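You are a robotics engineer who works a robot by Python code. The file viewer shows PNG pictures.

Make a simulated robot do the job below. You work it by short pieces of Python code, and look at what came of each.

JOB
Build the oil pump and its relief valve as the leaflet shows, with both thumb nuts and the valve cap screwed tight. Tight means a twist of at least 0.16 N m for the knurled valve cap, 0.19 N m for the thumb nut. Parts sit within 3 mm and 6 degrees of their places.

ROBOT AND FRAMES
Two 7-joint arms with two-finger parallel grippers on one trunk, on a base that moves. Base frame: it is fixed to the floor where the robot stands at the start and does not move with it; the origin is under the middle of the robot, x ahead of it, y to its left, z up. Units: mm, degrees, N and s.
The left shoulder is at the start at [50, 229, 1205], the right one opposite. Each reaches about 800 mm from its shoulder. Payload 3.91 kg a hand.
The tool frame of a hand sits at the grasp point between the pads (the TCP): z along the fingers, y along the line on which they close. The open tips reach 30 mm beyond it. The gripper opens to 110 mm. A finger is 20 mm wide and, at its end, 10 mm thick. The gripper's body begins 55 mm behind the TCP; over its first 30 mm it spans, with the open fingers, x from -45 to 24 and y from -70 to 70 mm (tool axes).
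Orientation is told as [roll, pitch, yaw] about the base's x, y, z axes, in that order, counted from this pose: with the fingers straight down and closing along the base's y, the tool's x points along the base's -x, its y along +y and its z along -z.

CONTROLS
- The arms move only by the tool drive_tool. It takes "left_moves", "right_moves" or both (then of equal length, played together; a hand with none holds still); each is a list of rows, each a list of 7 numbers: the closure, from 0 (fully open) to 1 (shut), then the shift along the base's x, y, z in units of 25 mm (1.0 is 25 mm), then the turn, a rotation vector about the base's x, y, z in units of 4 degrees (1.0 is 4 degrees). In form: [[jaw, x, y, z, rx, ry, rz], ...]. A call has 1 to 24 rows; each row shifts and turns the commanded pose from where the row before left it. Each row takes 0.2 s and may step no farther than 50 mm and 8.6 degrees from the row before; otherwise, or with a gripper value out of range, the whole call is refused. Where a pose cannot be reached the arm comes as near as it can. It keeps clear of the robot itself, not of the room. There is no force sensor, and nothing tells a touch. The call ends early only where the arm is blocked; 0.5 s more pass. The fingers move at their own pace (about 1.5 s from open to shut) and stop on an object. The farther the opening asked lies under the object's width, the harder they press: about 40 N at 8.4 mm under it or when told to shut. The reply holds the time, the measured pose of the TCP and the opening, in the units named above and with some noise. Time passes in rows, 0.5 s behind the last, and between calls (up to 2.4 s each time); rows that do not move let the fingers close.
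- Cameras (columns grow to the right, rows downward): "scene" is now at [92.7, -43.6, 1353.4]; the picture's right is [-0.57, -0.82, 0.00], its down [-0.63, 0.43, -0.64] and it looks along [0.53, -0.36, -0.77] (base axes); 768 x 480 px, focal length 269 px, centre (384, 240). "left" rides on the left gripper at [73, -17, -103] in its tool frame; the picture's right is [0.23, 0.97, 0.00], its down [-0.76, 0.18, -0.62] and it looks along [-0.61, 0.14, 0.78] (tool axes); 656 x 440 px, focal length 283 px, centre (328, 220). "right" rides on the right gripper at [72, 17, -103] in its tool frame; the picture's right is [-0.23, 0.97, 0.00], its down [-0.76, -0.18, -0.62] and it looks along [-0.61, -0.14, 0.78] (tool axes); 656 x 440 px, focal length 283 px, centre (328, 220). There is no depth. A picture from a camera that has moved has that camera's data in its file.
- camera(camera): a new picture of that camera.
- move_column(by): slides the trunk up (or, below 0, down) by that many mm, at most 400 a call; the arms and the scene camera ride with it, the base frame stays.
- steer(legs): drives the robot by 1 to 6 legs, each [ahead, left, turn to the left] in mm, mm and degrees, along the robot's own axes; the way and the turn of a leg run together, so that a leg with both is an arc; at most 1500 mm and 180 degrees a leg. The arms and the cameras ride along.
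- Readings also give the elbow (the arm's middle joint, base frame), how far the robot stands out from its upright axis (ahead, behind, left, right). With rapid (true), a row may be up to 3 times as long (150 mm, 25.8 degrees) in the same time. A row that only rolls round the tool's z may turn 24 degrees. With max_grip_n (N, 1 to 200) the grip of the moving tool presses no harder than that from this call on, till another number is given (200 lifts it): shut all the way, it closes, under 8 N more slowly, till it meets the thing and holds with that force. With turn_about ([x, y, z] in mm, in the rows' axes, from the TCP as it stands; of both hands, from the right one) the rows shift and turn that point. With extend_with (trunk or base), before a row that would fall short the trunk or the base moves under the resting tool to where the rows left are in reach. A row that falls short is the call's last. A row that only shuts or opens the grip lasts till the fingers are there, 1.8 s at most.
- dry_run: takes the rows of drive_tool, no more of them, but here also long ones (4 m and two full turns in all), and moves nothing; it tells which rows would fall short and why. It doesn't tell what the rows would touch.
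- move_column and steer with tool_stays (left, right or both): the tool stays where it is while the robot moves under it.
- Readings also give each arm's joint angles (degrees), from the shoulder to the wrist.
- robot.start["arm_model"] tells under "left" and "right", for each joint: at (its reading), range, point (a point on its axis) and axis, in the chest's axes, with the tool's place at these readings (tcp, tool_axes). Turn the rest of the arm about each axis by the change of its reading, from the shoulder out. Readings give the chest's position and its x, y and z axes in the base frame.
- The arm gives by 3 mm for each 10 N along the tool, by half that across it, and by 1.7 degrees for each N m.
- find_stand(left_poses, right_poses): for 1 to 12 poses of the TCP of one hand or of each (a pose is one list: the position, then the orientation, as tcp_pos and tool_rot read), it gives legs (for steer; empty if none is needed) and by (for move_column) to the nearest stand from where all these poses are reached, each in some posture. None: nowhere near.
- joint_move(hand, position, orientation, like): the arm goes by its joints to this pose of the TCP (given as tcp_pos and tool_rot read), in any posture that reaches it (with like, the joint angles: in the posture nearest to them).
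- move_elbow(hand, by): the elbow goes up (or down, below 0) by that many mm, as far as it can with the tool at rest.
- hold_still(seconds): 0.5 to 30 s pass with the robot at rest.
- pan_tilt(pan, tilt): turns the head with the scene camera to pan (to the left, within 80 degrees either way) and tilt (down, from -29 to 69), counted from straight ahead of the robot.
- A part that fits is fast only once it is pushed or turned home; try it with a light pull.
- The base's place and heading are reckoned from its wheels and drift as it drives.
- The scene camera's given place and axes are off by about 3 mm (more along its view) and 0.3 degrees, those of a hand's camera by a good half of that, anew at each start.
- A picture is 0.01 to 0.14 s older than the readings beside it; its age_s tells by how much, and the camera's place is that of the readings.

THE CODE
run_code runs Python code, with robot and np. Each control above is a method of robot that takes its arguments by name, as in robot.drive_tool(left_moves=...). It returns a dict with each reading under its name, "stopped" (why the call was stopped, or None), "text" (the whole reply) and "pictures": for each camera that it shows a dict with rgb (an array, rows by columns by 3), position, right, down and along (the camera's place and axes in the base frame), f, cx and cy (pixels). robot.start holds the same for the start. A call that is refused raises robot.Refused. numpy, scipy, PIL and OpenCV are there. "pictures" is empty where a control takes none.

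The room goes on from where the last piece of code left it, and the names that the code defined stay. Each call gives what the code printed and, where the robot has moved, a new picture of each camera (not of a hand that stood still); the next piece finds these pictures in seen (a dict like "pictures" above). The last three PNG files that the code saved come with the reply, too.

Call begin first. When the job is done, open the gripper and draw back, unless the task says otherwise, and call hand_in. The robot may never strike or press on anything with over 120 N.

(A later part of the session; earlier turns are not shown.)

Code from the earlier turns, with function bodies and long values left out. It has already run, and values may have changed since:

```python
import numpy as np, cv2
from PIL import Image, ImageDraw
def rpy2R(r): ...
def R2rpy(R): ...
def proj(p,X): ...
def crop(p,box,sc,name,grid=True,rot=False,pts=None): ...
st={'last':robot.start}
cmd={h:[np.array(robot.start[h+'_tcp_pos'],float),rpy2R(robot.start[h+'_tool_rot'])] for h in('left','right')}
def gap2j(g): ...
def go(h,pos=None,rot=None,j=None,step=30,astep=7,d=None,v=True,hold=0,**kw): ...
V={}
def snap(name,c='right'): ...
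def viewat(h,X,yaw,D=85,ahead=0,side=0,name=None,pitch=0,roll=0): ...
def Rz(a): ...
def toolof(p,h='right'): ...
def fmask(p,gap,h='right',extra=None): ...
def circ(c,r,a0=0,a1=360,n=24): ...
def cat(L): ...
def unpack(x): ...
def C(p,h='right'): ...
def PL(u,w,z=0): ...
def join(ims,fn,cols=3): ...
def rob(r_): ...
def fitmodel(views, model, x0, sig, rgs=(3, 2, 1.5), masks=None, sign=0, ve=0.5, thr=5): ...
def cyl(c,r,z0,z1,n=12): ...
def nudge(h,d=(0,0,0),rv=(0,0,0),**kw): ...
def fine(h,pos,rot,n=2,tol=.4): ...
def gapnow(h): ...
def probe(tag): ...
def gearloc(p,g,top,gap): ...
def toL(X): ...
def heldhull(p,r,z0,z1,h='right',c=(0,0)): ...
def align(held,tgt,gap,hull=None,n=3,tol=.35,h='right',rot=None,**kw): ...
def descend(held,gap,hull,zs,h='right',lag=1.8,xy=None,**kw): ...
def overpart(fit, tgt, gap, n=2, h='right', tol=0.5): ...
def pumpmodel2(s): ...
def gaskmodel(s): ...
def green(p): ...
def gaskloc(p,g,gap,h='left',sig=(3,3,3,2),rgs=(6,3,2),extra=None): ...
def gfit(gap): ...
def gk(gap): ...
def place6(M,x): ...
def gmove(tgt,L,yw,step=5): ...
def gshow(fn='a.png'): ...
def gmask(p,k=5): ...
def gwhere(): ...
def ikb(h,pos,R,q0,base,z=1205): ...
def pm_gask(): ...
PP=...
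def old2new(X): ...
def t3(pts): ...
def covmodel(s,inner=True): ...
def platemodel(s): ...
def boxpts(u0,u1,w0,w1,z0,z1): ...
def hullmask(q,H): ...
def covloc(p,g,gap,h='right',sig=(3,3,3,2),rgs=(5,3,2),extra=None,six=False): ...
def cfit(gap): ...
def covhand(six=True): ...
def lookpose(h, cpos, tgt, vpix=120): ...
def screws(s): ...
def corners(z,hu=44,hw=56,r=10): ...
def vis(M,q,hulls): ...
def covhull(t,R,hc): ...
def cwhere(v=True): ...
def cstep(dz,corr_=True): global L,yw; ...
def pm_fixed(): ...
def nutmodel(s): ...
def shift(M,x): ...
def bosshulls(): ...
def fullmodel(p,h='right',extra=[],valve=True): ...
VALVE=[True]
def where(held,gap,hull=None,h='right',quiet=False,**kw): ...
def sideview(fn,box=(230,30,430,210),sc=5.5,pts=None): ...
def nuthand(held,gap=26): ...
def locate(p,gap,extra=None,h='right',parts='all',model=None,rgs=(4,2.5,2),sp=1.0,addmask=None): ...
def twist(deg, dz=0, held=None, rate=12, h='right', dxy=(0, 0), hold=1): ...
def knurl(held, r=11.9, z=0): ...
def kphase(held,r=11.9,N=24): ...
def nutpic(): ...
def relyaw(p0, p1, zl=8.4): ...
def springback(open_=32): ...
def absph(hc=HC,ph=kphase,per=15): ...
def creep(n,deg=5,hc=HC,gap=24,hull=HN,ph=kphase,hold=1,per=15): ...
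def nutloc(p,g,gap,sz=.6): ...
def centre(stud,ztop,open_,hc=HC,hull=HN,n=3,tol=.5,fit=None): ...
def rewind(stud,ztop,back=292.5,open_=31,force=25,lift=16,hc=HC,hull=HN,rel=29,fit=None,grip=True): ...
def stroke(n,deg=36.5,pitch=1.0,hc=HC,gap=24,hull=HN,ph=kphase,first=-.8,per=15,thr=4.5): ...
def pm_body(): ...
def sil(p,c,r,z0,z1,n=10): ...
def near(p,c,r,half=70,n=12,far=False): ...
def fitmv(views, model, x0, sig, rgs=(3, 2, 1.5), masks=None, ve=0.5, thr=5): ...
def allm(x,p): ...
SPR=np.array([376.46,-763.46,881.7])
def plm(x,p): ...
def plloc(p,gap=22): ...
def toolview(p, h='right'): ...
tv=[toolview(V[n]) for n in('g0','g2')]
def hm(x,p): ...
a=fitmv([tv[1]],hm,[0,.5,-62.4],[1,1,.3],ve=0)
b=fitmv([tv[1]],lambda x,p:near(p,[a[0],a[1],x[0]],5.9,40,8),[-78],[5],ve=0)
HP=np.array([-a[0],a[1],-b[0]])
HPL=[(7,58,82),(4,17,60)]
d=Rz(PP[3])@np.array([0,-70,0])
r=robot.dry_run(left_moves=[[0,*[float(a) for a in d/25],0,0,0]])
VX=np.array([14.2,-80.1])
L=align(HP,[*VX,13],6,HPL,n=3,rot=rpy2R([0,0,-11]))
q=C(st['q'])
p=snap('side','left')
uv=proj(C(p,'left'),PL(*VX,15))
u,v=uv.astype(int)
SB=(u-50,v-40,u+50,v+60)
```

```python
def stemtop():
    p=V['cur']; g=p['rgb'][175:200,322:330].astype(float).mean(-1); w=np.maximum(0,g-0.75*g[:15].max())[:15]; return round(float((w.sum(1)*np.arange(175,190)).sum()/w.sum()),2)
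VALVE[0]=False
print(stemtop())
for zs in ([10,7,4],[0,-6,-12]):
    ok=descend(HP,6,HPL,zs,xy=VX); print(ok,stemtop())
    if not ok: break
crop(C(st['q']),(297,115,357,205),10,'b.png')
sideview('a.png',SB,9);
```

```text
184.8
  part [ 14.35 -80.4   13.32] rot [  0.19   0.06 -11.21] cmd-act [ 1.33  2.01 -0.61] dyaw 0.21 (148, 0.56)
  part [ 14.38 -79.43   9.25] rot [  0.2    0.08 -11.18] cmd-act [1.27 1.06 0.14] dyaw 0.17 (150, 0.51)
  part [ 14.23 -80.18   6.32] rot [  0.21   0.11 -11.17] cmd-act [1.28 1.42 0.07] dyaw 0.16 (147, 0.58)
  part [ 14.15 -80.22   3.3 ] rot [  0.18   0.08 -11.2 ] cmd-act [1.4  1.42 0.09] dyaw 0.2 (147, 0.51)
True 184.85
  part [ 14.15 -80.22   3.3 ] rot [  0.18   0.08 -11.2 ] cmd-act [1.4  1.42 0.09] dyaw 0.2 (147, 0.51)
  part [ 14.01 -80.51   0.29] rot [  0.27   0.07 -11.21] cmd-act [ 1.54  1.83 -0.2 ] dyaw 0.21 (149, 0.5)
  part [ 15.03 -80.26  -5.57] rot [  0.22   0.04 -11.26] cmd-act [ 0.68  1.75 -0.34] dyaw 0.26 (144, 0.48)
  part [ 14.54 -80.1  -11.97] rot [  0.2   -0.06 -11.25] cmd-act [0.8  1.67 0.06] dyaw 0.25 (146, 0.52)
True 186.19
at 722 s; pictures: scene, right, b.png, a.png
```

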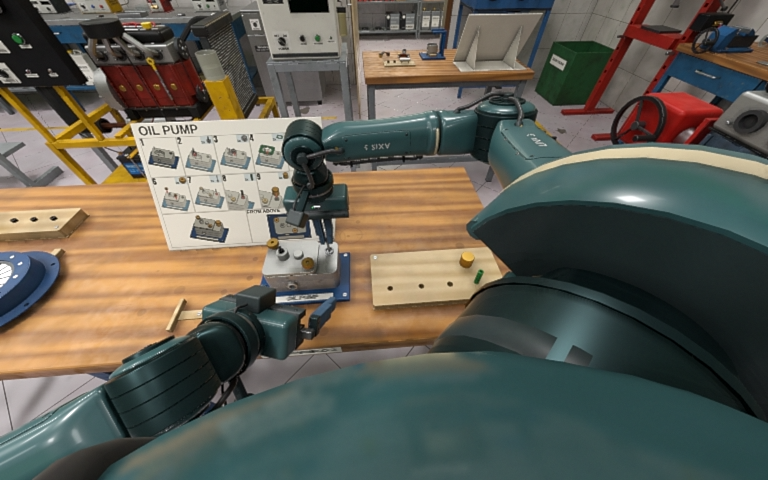

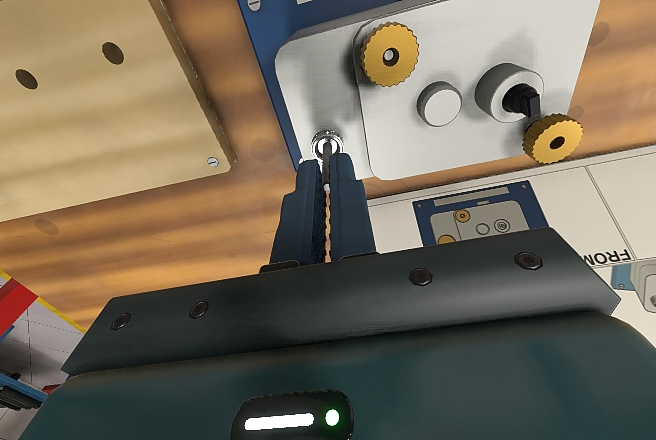

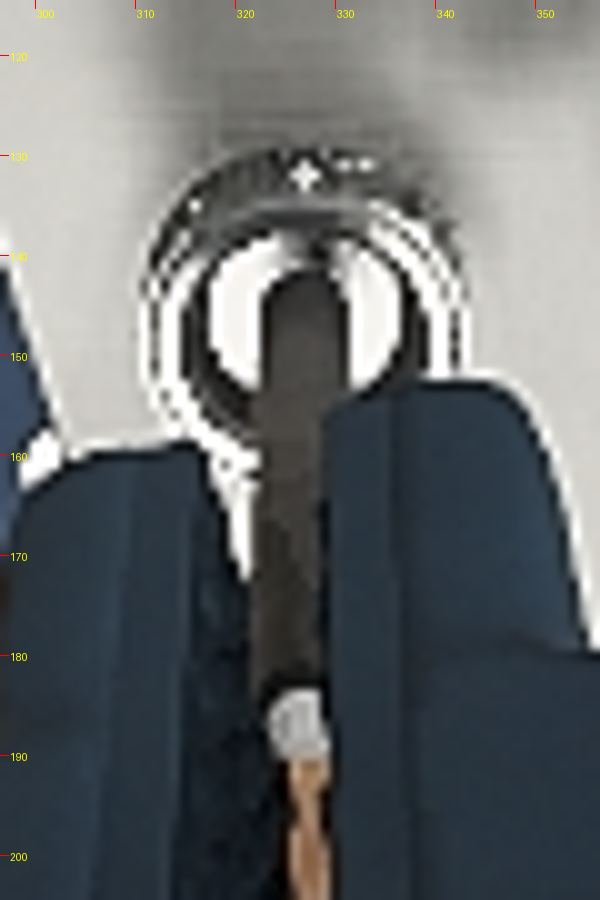

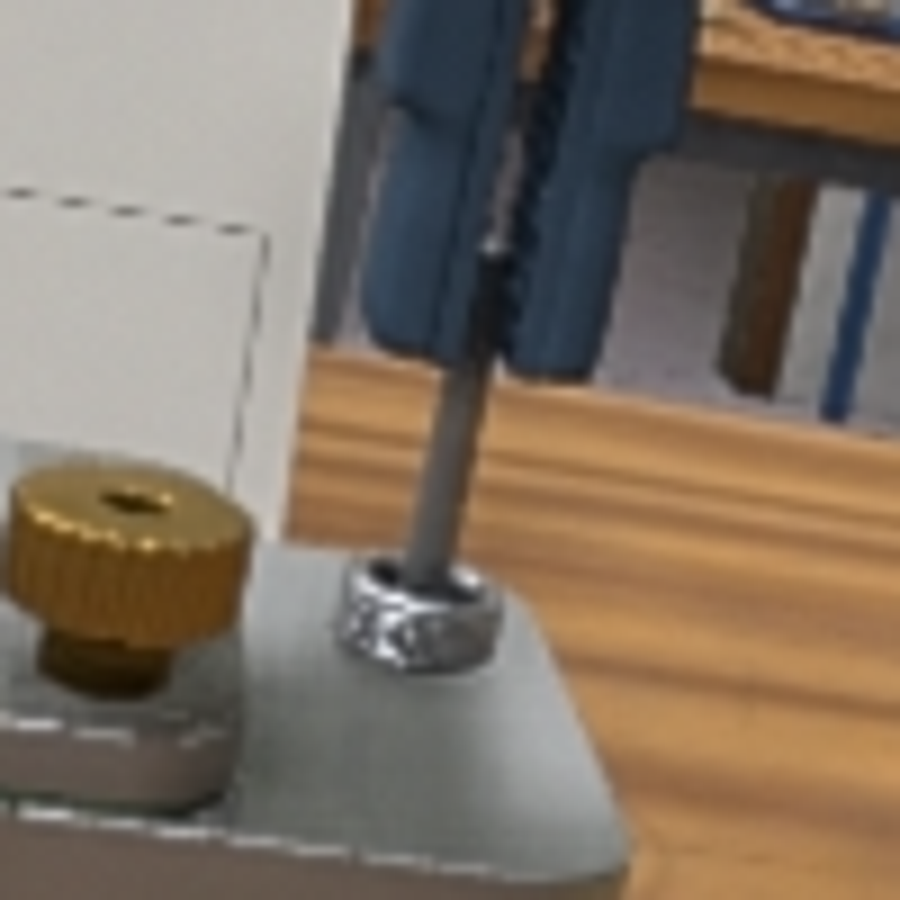

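```python
ok=descend(HP,6,HPL,[-17,-21,-25,-28,-31,-33.5,-36,-38.5],xy=VX,lag=1.3); print(ok,stemtop())
crop(C(st['q']),(297,125,357,215),10,'b.png')
sideview('a.png',SB,9);
```

```text
part [ 14.54 -80.1  -11.97] rot [  0.2   -0.06 -11.25] cmd-act [0.8  1.67 0.06] dyaw 0.25 (146, 0.52)
  part [ 14.4  -80.2  -16.53] rot [  0.17   0.03 -11.19] cmd-act [ 0.82  1.73 -0.42] dyaw 0.19 (142, 0.52)
  part [ 14.54 -79.62 -20.06] rot [  0.15   0.05 -11.2 ] cmd-act [ 0.65  1.12 -0.89] dyaw 0.19 (146, 0.52)
  part [ 14.58 -79.65 -24.78] rot [  0.2    0.07 -11.19] cmd-act [ 0.39  0.93 -0.16] dyaw 0.19 (140, 0.58)
  part [ 13.67 -79.93 -27.68] rot [  0.16  -0.05 -11.2 ] cmd-act [ 1.23  0.89 -0.26] dyaw 0.2 (142, 0.55)
  part [ 14.21 -80.26 -30.44] rot [  0.21   0.21 -11.15] cmd-act [ 0.66  1.18 -0.5 ] dyaw 0.15 (139, 0.57)
  part [ 14.34 -80.29 -33.19] rot [  0.17  -0.27 -11.19] cmd-act [ 1.18  1.16 -0.26] dyaw 0.18 (137, 0.58)
  part [ 14.33 -80.28 -35.31] rot [  0.16  -0.28 -11.16] cmd-act [ 1.21  1.13 -0.63] dyaw 0.16 (136, 0.57)
  part [ 14.39 -80.24 -38.13] rot [  0.17  -0.33 -11.16] cmd-act [ 1.21  1.1  -0.31] dyaw 0.16 (135, 0.59)
True 186.03
at 728 s; pictures: scene, right, b.png, a.png
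```

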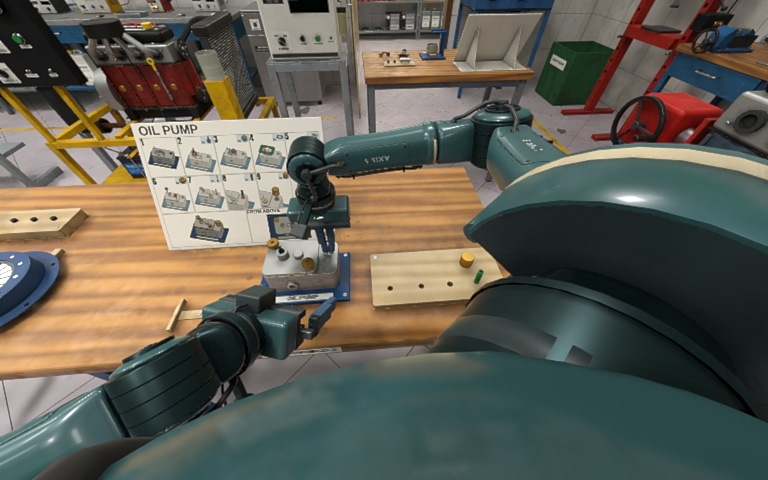

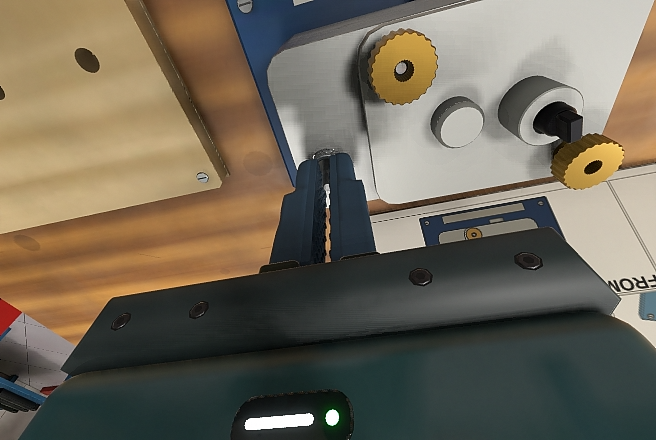

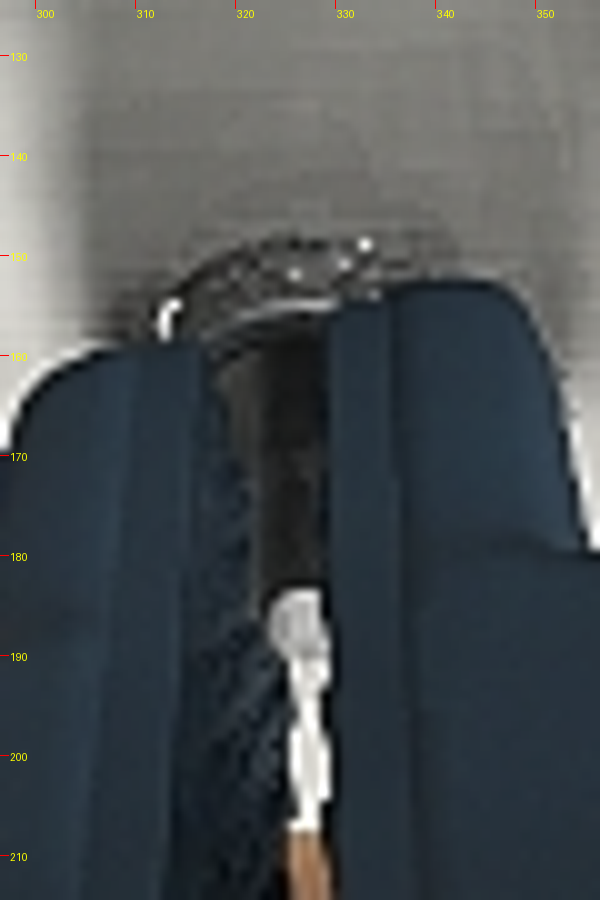

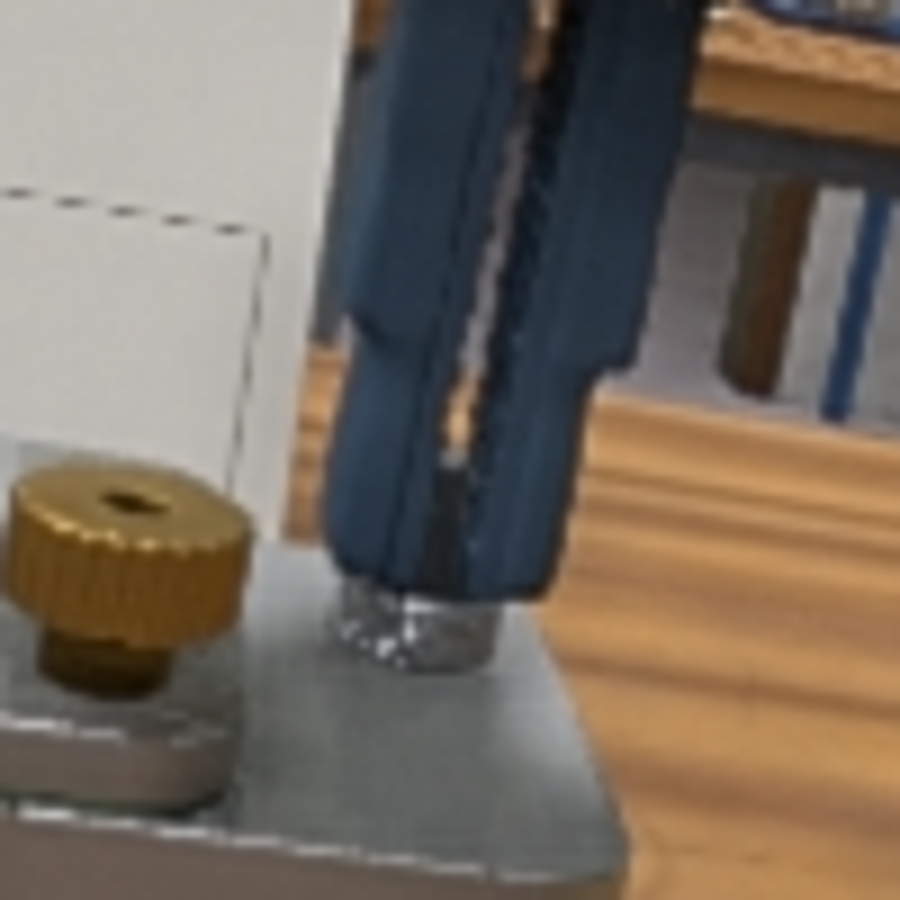

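```python
nudge('right',[0,0,-1.3],hold=1); where(HP,6,HPL)
go('right',j=gap2j(20),v=False,hold=2); p0=snap('r0')
nudge('right',[0,0,15],step=4); nudge('right',[0,0,15],step=8,hold=1)
L,R=where([0,.5,30],20); q=C(st['q'])
crop(q,(297,115,357,205),10,'b.png',pts=[PL(*VX,z) for z in (8.1,10,15,20,25)])
sideview('a.png',SB,9,pts=[PL(*VX,z) for z in (8.1,10,15,20,25)]);
```

```text
part [ 14.38 -80.12 -39.17] rot [  0.19  -0.34 -11.17] cmd-act [ 1.23  1.01 -0.57] dyaw 0.17 (134, 0.58)
  part [ 14.47 -81.66  38.8 ] rot [  0.16  -0.29 -11.25] cmd-act [ 0.89  2.36 -0.22] dyaw 0.25 (141, 0.52)
at 731 s; pictures: scene, right, b.png, a.png
```

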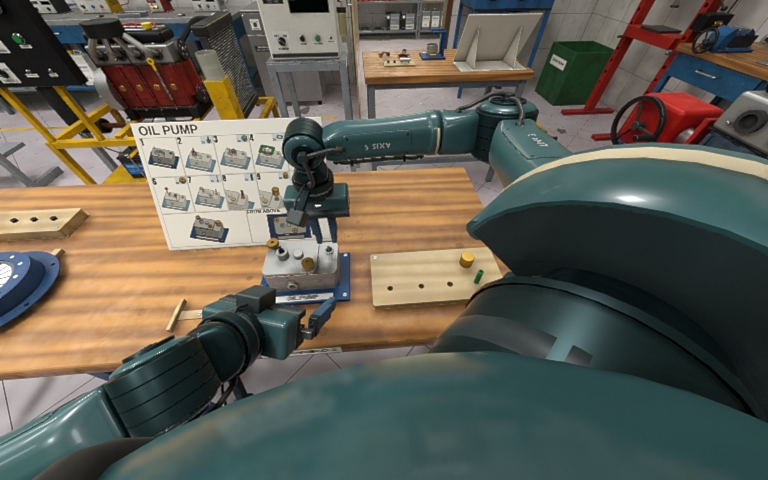

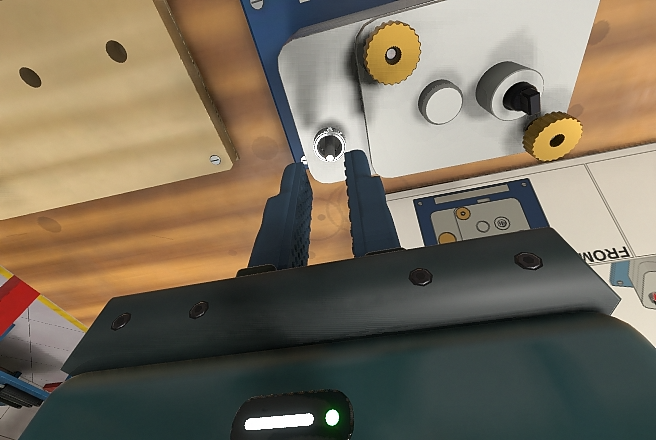

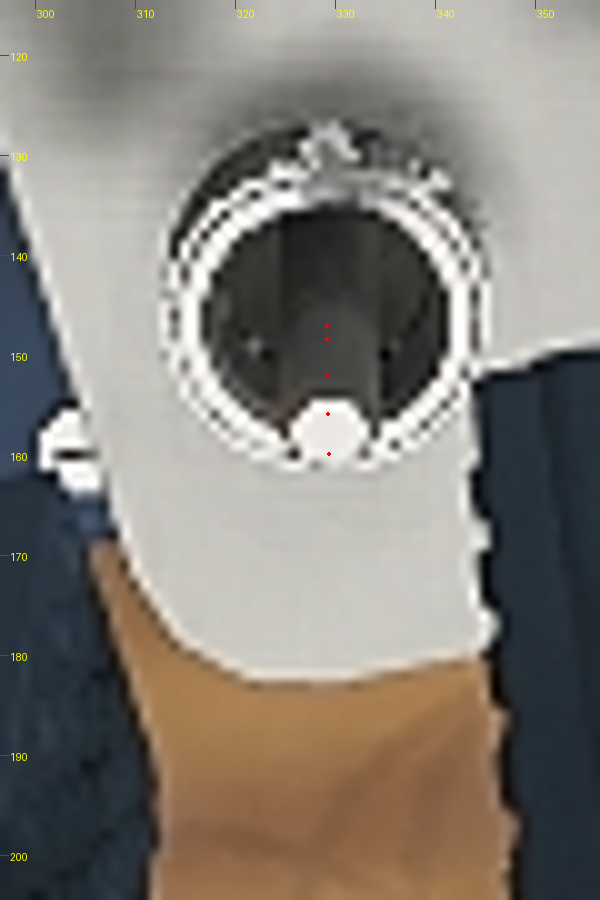

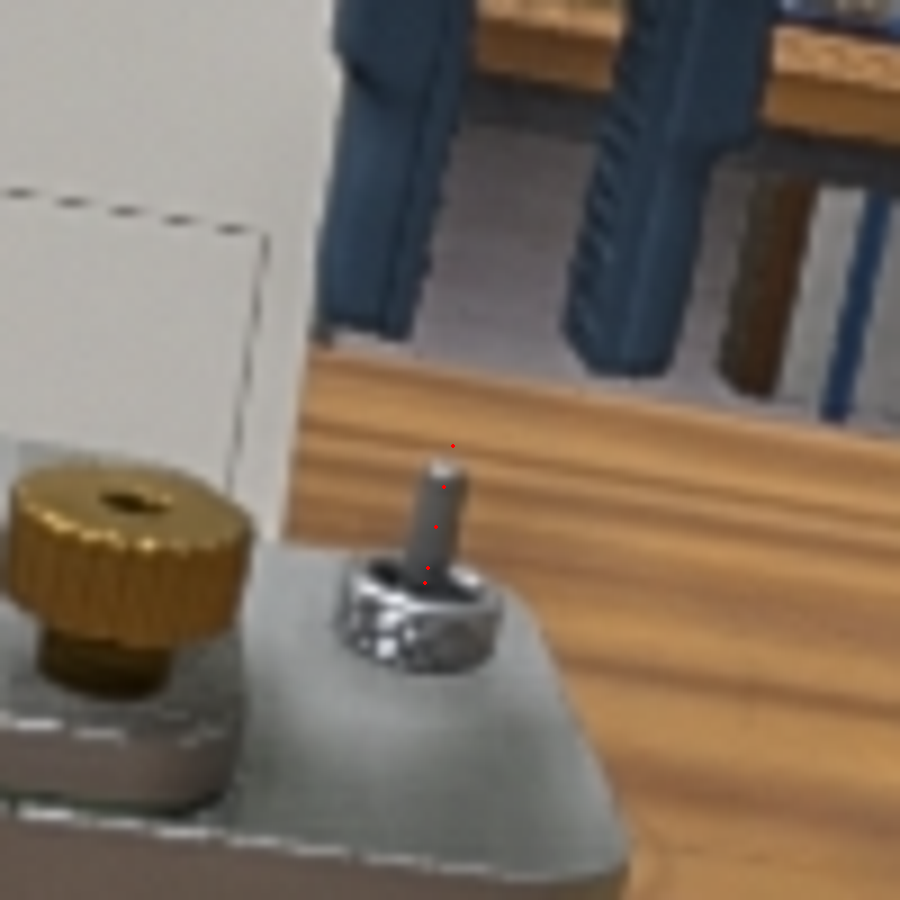

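```python
qs=[C(st['q'])]; gs=[20]
for yaw,ah in ((-70,25),(-130,10)):
    viewat('right',PL(*VX,22),yaw,D=48,ahead=ah,name='x'); where([0,.5,30],20); qs.append(C(st['q']))
def stm(x,p): 
    c=PL(*x); return cat([near(p,c-[0,0,.9],2.9,80,8,True),sil(p,c,2.9,c[2]-7,c[2]-2,3),near(p,c,2.2,60,6)])
x=fitmv(qs,stm,[*VX,22],[2,2,2],rgs=(2,1.5,1.2),masks=[fmask(p,20) for p in qs],ve=.15); print(x,st['fit']); STEM=x
ims=[]
for p in qs:
    u,v=proj(p,PL(*VX,15)).astype(int); crop(p,(u-25,v-30,u+25,v+30),9,'a.png',pts=stm(x,p)[0]); ims.append(Image.open('a.png').copy())
join(ims,'a.png',3)
print(list(V.keys()))
p=snap('side','left'); crop(p,(340,130,656,330),4.5,'b.png',rot=True,grid=False)
```

```text
part [  0.2  -58.59  40.12] rot [  0.    -0.42 -70.15] cmd-act [ 1.58 -0.07 -0.12] dyaw 0.15 (114, 0.5)
  part [ 18.72 -73.08  40.57] rot [  -0.13   -0.23 -130.18] cmd-act [ 0.61  1.43 -0.57] dyaw 0.18 (129, 0.62)
[ 14.34 -80.01  22.47] (np.int64(44), np.float64(0.5210602390628092), array([[-0.03, -0.01, -0.01],
       [ 0.05, -0.01,  0.01],
       [-0.02,  0.02,  0.  ]]))
['p0', 'p1', 'p2', 'p3', 'p4', 'p5', 'p6', 'p7', 't0', 't1', 't2', 't3', 't4', 't5', 'cur', 'g1_grasp', 'g2_pre', 'gears', 'k0', 'k1', 'k2', 'l0', 'l1', 'l2', 'l3', 'l4', 'k3', 'k4', 'gask', 'body', 'q0', 'q1', 'q2', 'c0', 'c1', 'c2', 'side', 'cov', 'n1a', 's0', 's1', 'bore', 'v0', 'v1', 'v2', 'v3', 'u1', 'u2', 'u3', 'u4', 'u5', 'g0', 'g1', 'g2', 'r0', 'x']
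at 736 s; pictures: scene, right, a.png, b.png
```

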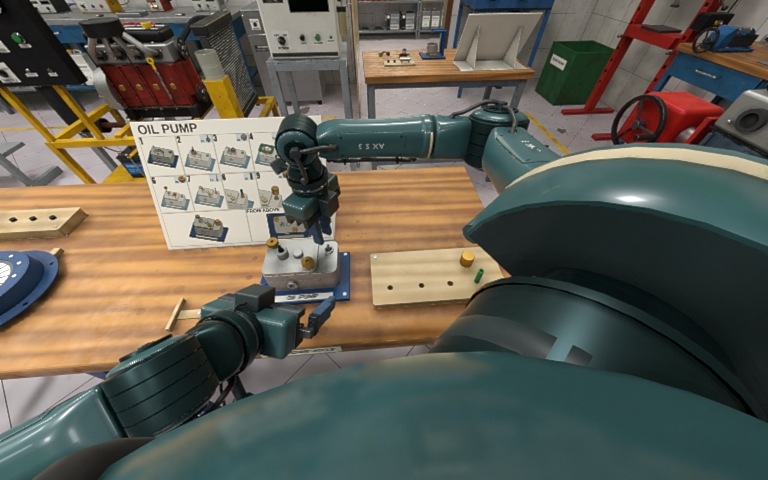

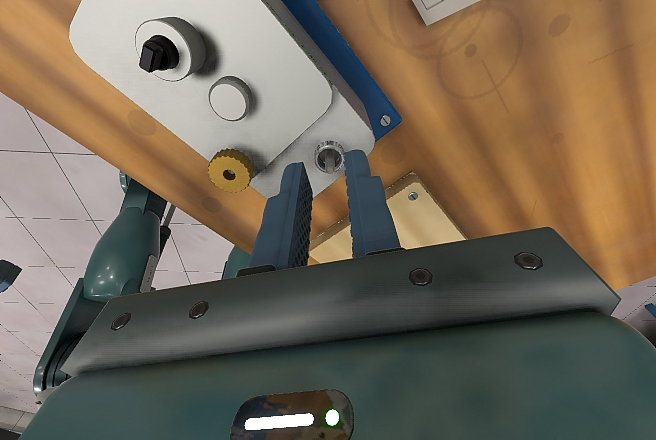

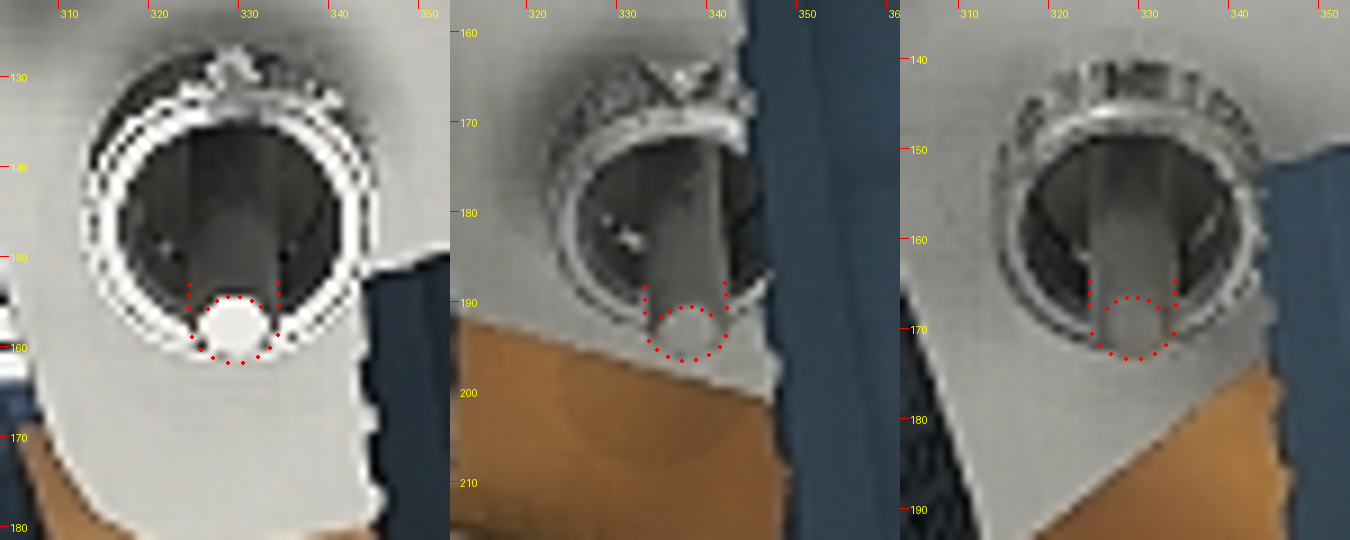

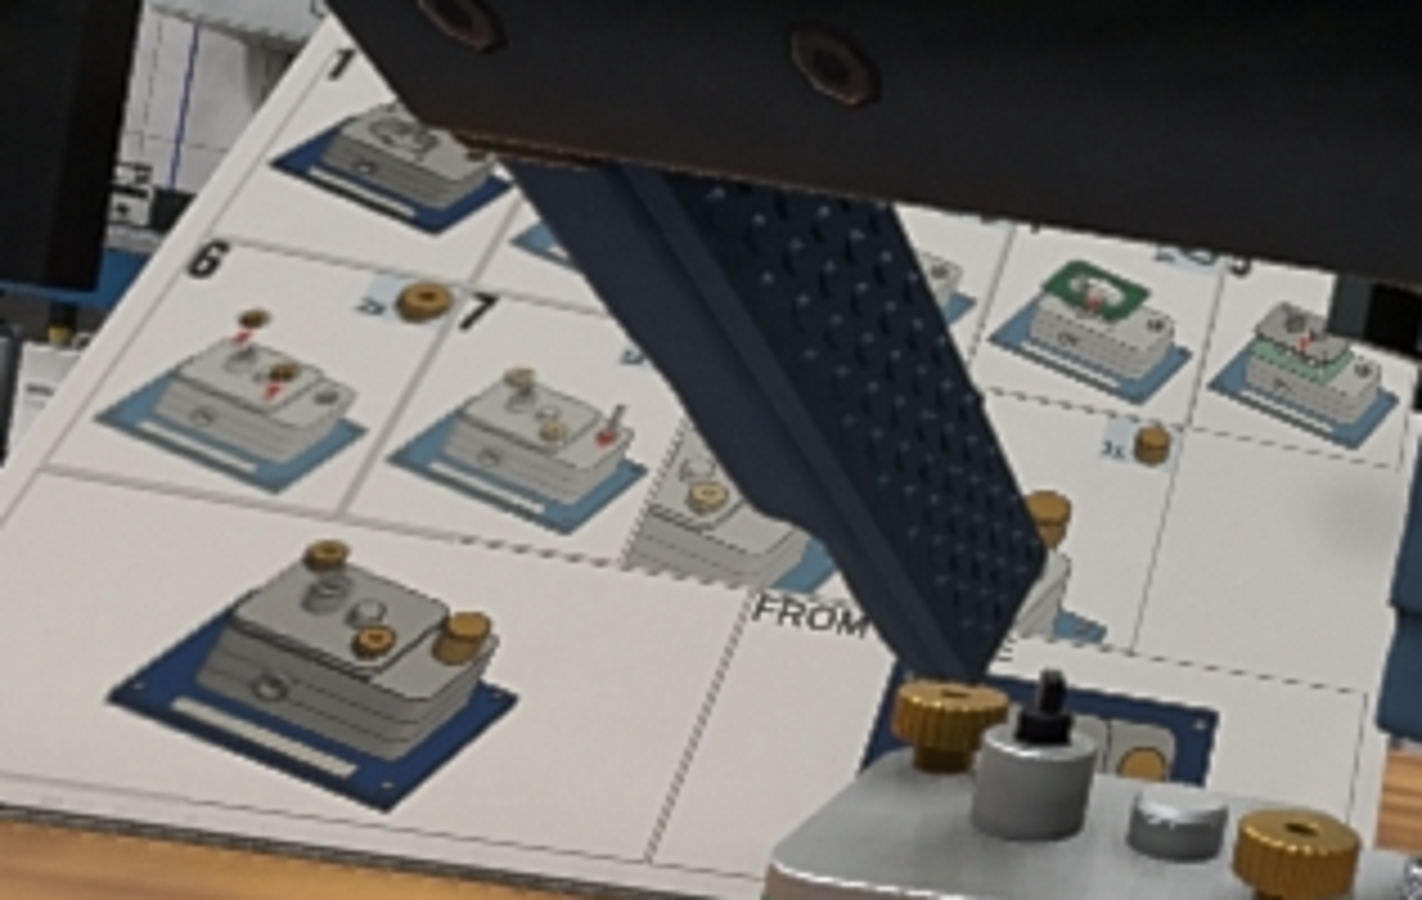

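```python
go('right',PL(10,-80,110),[0,0,-70],astep=8,v=False)
go('right',PL(0,-80,110),[0,0,-11],astep=8,v=False)
pos,R=lookpose('right',PL(-20,-50,200),PL(190,10,75),vpix=110); print(toL(pos),R2rpy(R))
import glob; print(glob.glob('*.png'))
```

```text
[101.67 -24.69 174.21] [  2.61 -43.37   6.22]
['a.png', 'b.png']
at 740 s; pictures: scene, right
```

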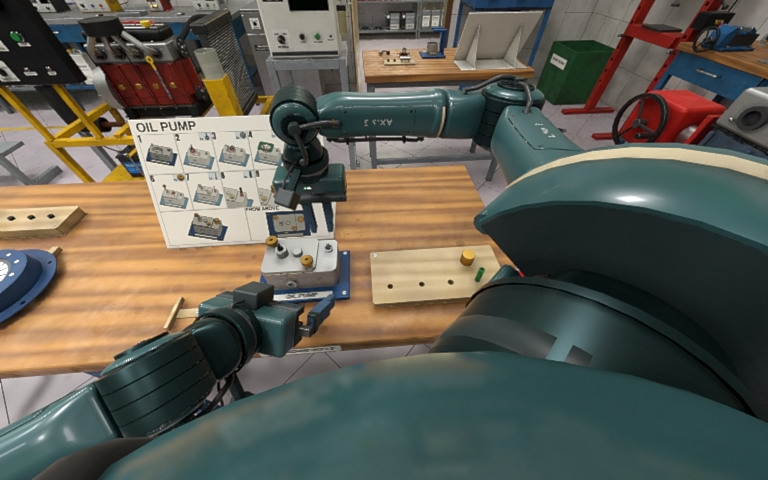

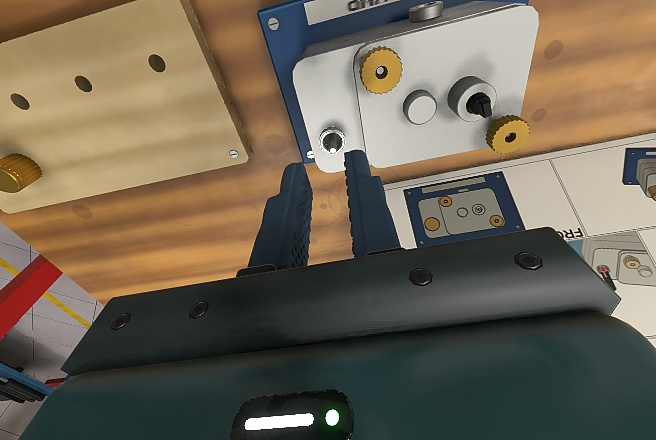

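```python
go('right',PL(55,-10,140),[0,-35,-5],j=0,astep=6,hold=2); p=snap('leaf')
crop(p,(200,60,560,260),4,'a.png',rot=True,grid=False)
go('right',PL(0,-80,120),[0,0,-11],j=gap2j(30),astep=6,v=False)
```

```text
right t 741.4 pos [566.2, -401.1, 1029.3] rot [0.3, -35.0, -5.2] gap 109.8 | cmd [ 565.63 -399.26 1029.36] [  0. -35.  -5.] | stop None
at 743 s; pictures: scene, right, a.png
```

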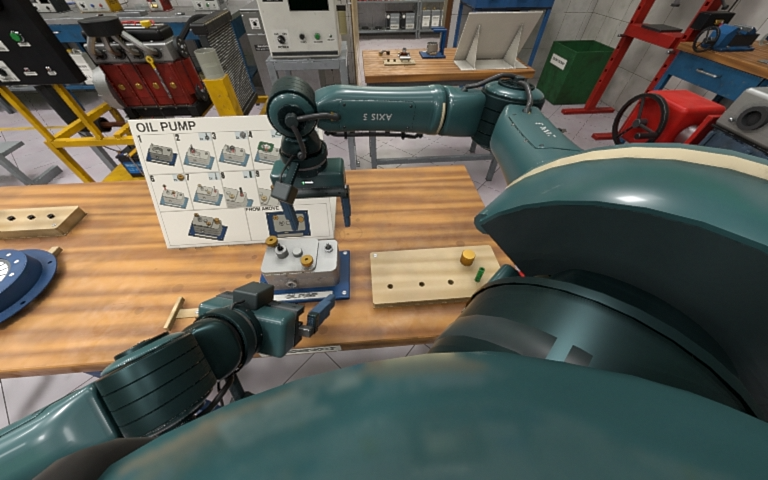

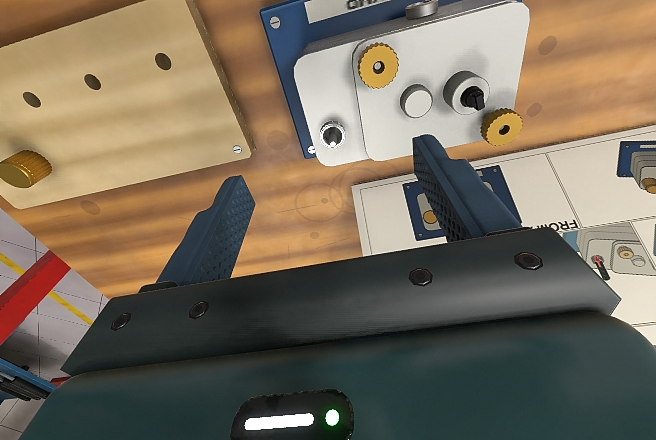

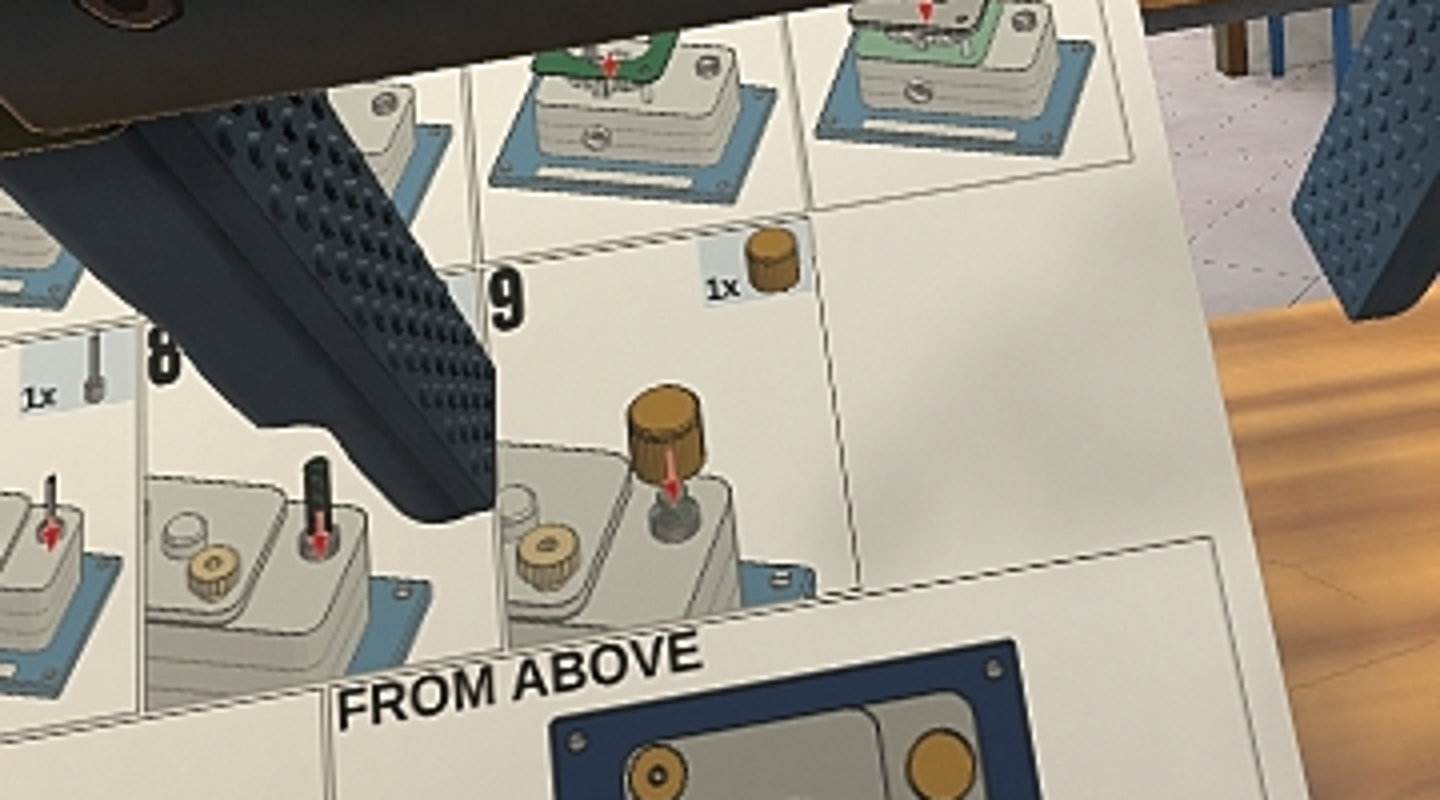

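```python
go('right',[430,-680,1000],[0,0,-11],step=25,v=False)
def spm(x,p):
    c=x[:3]
    return cat([circ(c,3.62,n=12),near(p,c,6.04,90,10,True),near(p,c-[0,0,41.5],6.04,60,8),sil(p,c,6.0,c[2]-38,c[2]-4,8)])
def sploc(p,gap=28): return fitmv([C(p)],spm,SPR,[3,3,.5],rgs=(4,2,1.5),masks=[fmask(p,gap)],ve=0)
go('right',SPR+[0,0,50],[0,0,-11],j=gap2j(28),step=20,hold=3)
l,x,R=overpart(sploc,[0,.5,38],28,n=2)
crop(C(V['cur']),(260,90,400,220),7,'a.png',pts=spm(x,C(V['cur']))[0]); print(st['last']['right_joint angles'])
```

```text
right t 749.8 pos [377.0, -766.0, 931.5] rot [0.1, -0.3, -11.1] gap 30.6 | cmd [ 376.46 -763.46  931.7 ] [  0.   0. -11.] | stop None
  in tool [ 1.29  2.   51.81] world [ 376.3  -764.08  881.94] rot [  0.05  -0.21 -10.97] (np.int64(46), np.float64(0.2972756129329559))
  in tool [ 0.05  0.16 35.62] world [ 375.89 -763.27  881.61] rot [ -0.    -0.02 -11.05] (np.int64(46), np.float64(0.31888488568518525))
  in tool [-0.54  0.01 38.44] world [ 375.69 -763.35  881.92] rot [ -0.03  -0.04 -11.01] (np.int64(46), np.float64(0.34801938398296745))
[69.5, 120.1, -99.8, 135.9, -103.4, 63.5, -122.0]
at 752 s; pictures: scene, right, a.png
```

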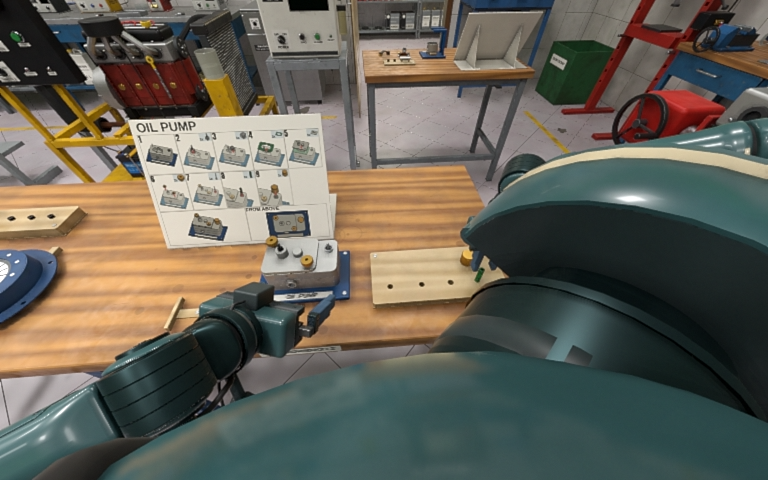

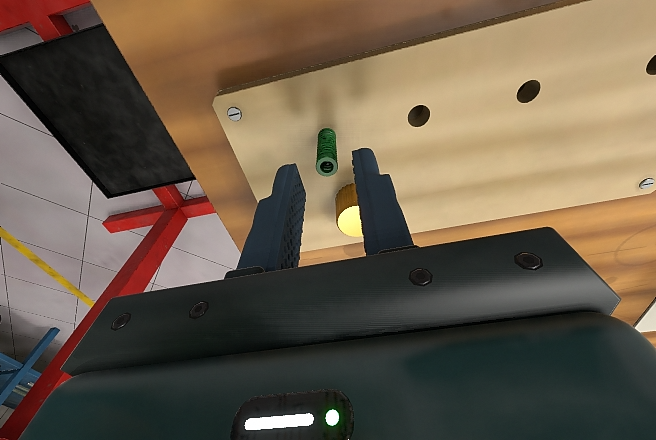

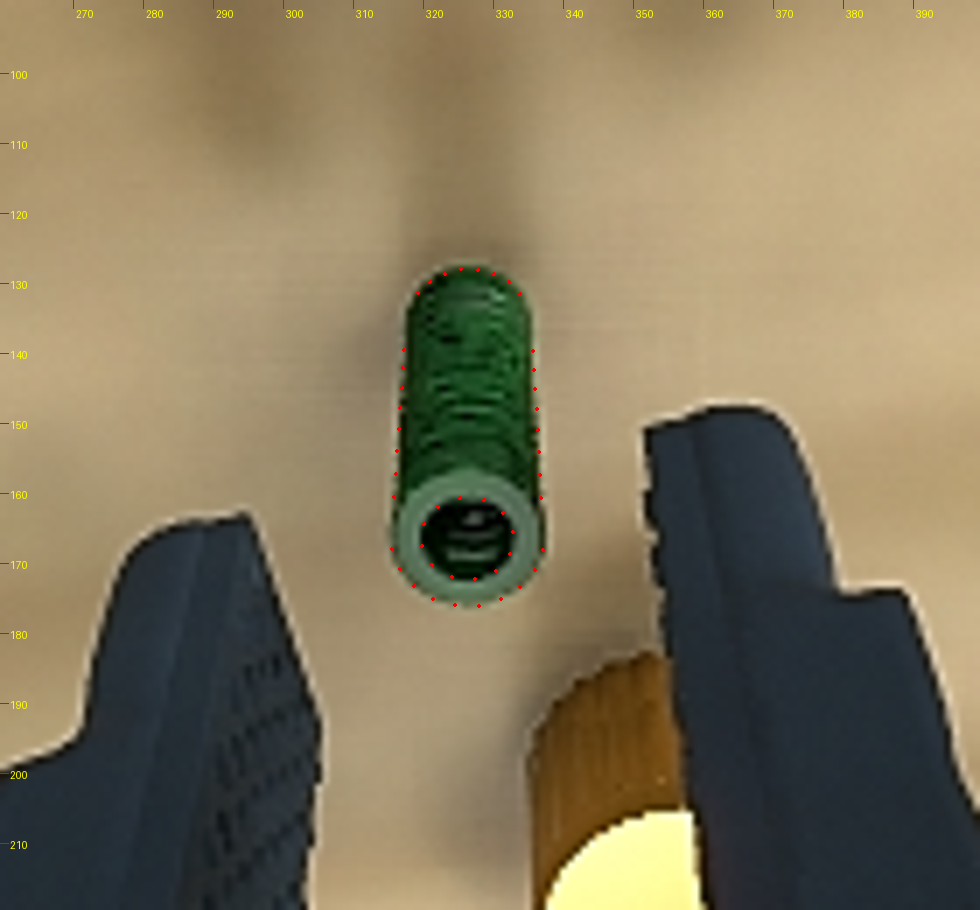

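```python
nudge('right',toolof(V['cur'])[1]@np.array([-.54,-.5,17.7]),step=4,hold=2)
l,x,R=overpart(lambda p:sploc(p,30.5),[0,.5,20.3],30.5,n=3,tol=.35)
crop(C(V['cur']),(260,100,400,230),7,'a.png',pts=spm(x,C(V['cur']))[0]); print(st['last']['right_joint angles'])
```

```text
in tool [ 0.59 -0.5  20.48] world [ 376.58 -763.11  881.24] rot [  0.1   -0.11 -11.02] (np.int64(46), np.float64(0.4056922788857407))
  in tool [ 0.01  0.37 22.33] world [ 376.31 -763.44  881.76] rot [ -0.08  -0.13 -10.94] (np.int64(46), np.float64(0.3463741903344343))
  in tool [-0.74  1.14 19.58] world [ 376.33 -763.02  881.2 ] rot [  0.02  -0.14 -11.02] (np.int64(46), np.float64(0.42866232342745))
  in tool [ 0.14 -0.01 20.95] world [ 375.79 -762.87  881.48] rot [  0.04  -0.1  -10.97] (np.int64(46), np.float64(0.3525203439499229))
[68.1, 117.9, -102.5, 134.5, -106.2, 60.3, -120.3]
at 756 s; pictures: scene, right, a.png
```

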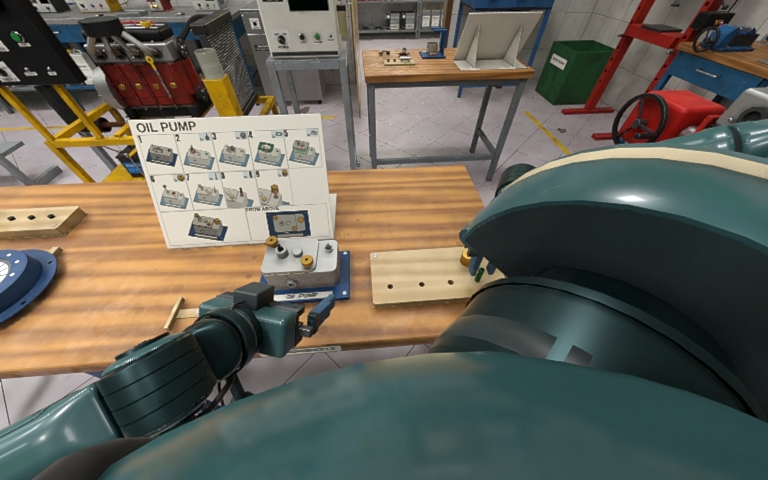

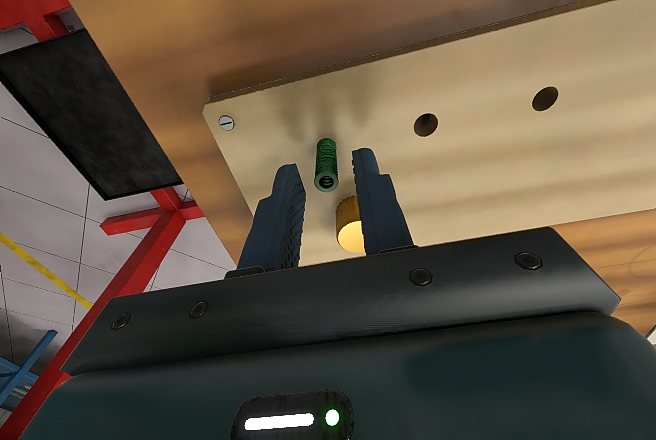

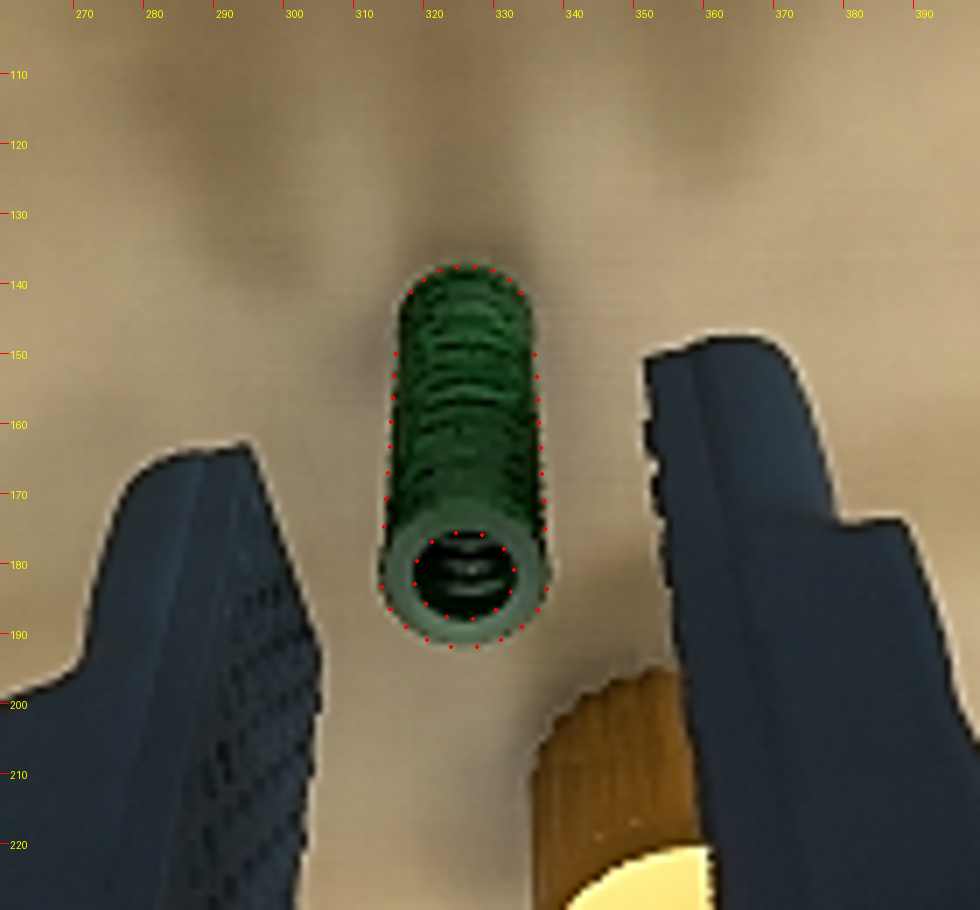

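```python
go('right',j=1,max_grip_n=7,hold=4); pa=snap('g0'); print(gapnow('right'))
if gapnow('right')>13.5: go('right',j=1,hold=6); pa=snap('g0')
assert 8<gapnow('right')<13.5
nudge('right',[0,0,10],step=3,hold=1); pb=snap('g1')
nudge('right',[0,0,30],step=5,hold=2); pc=snap('g2'); print(gapnow('right'))
ims=[Image.fromarray(p['rgb']).crop((297,105,357,205)).resize((480,800),Image.BICUBIC) for p in (pa,pb,pc)]; join(ims,'a.png',3)
```

```text
right t 758.2 pos [376.9, -762.7, 901.1] rot [0.0, -0.2, -11.1] gap 11.7 | cmd [ 375.9  -763.18  901.07] [  0.   0. -11.] | stop None
11.7
11.7
at 761 s; pictures: scene, right, a.png
```

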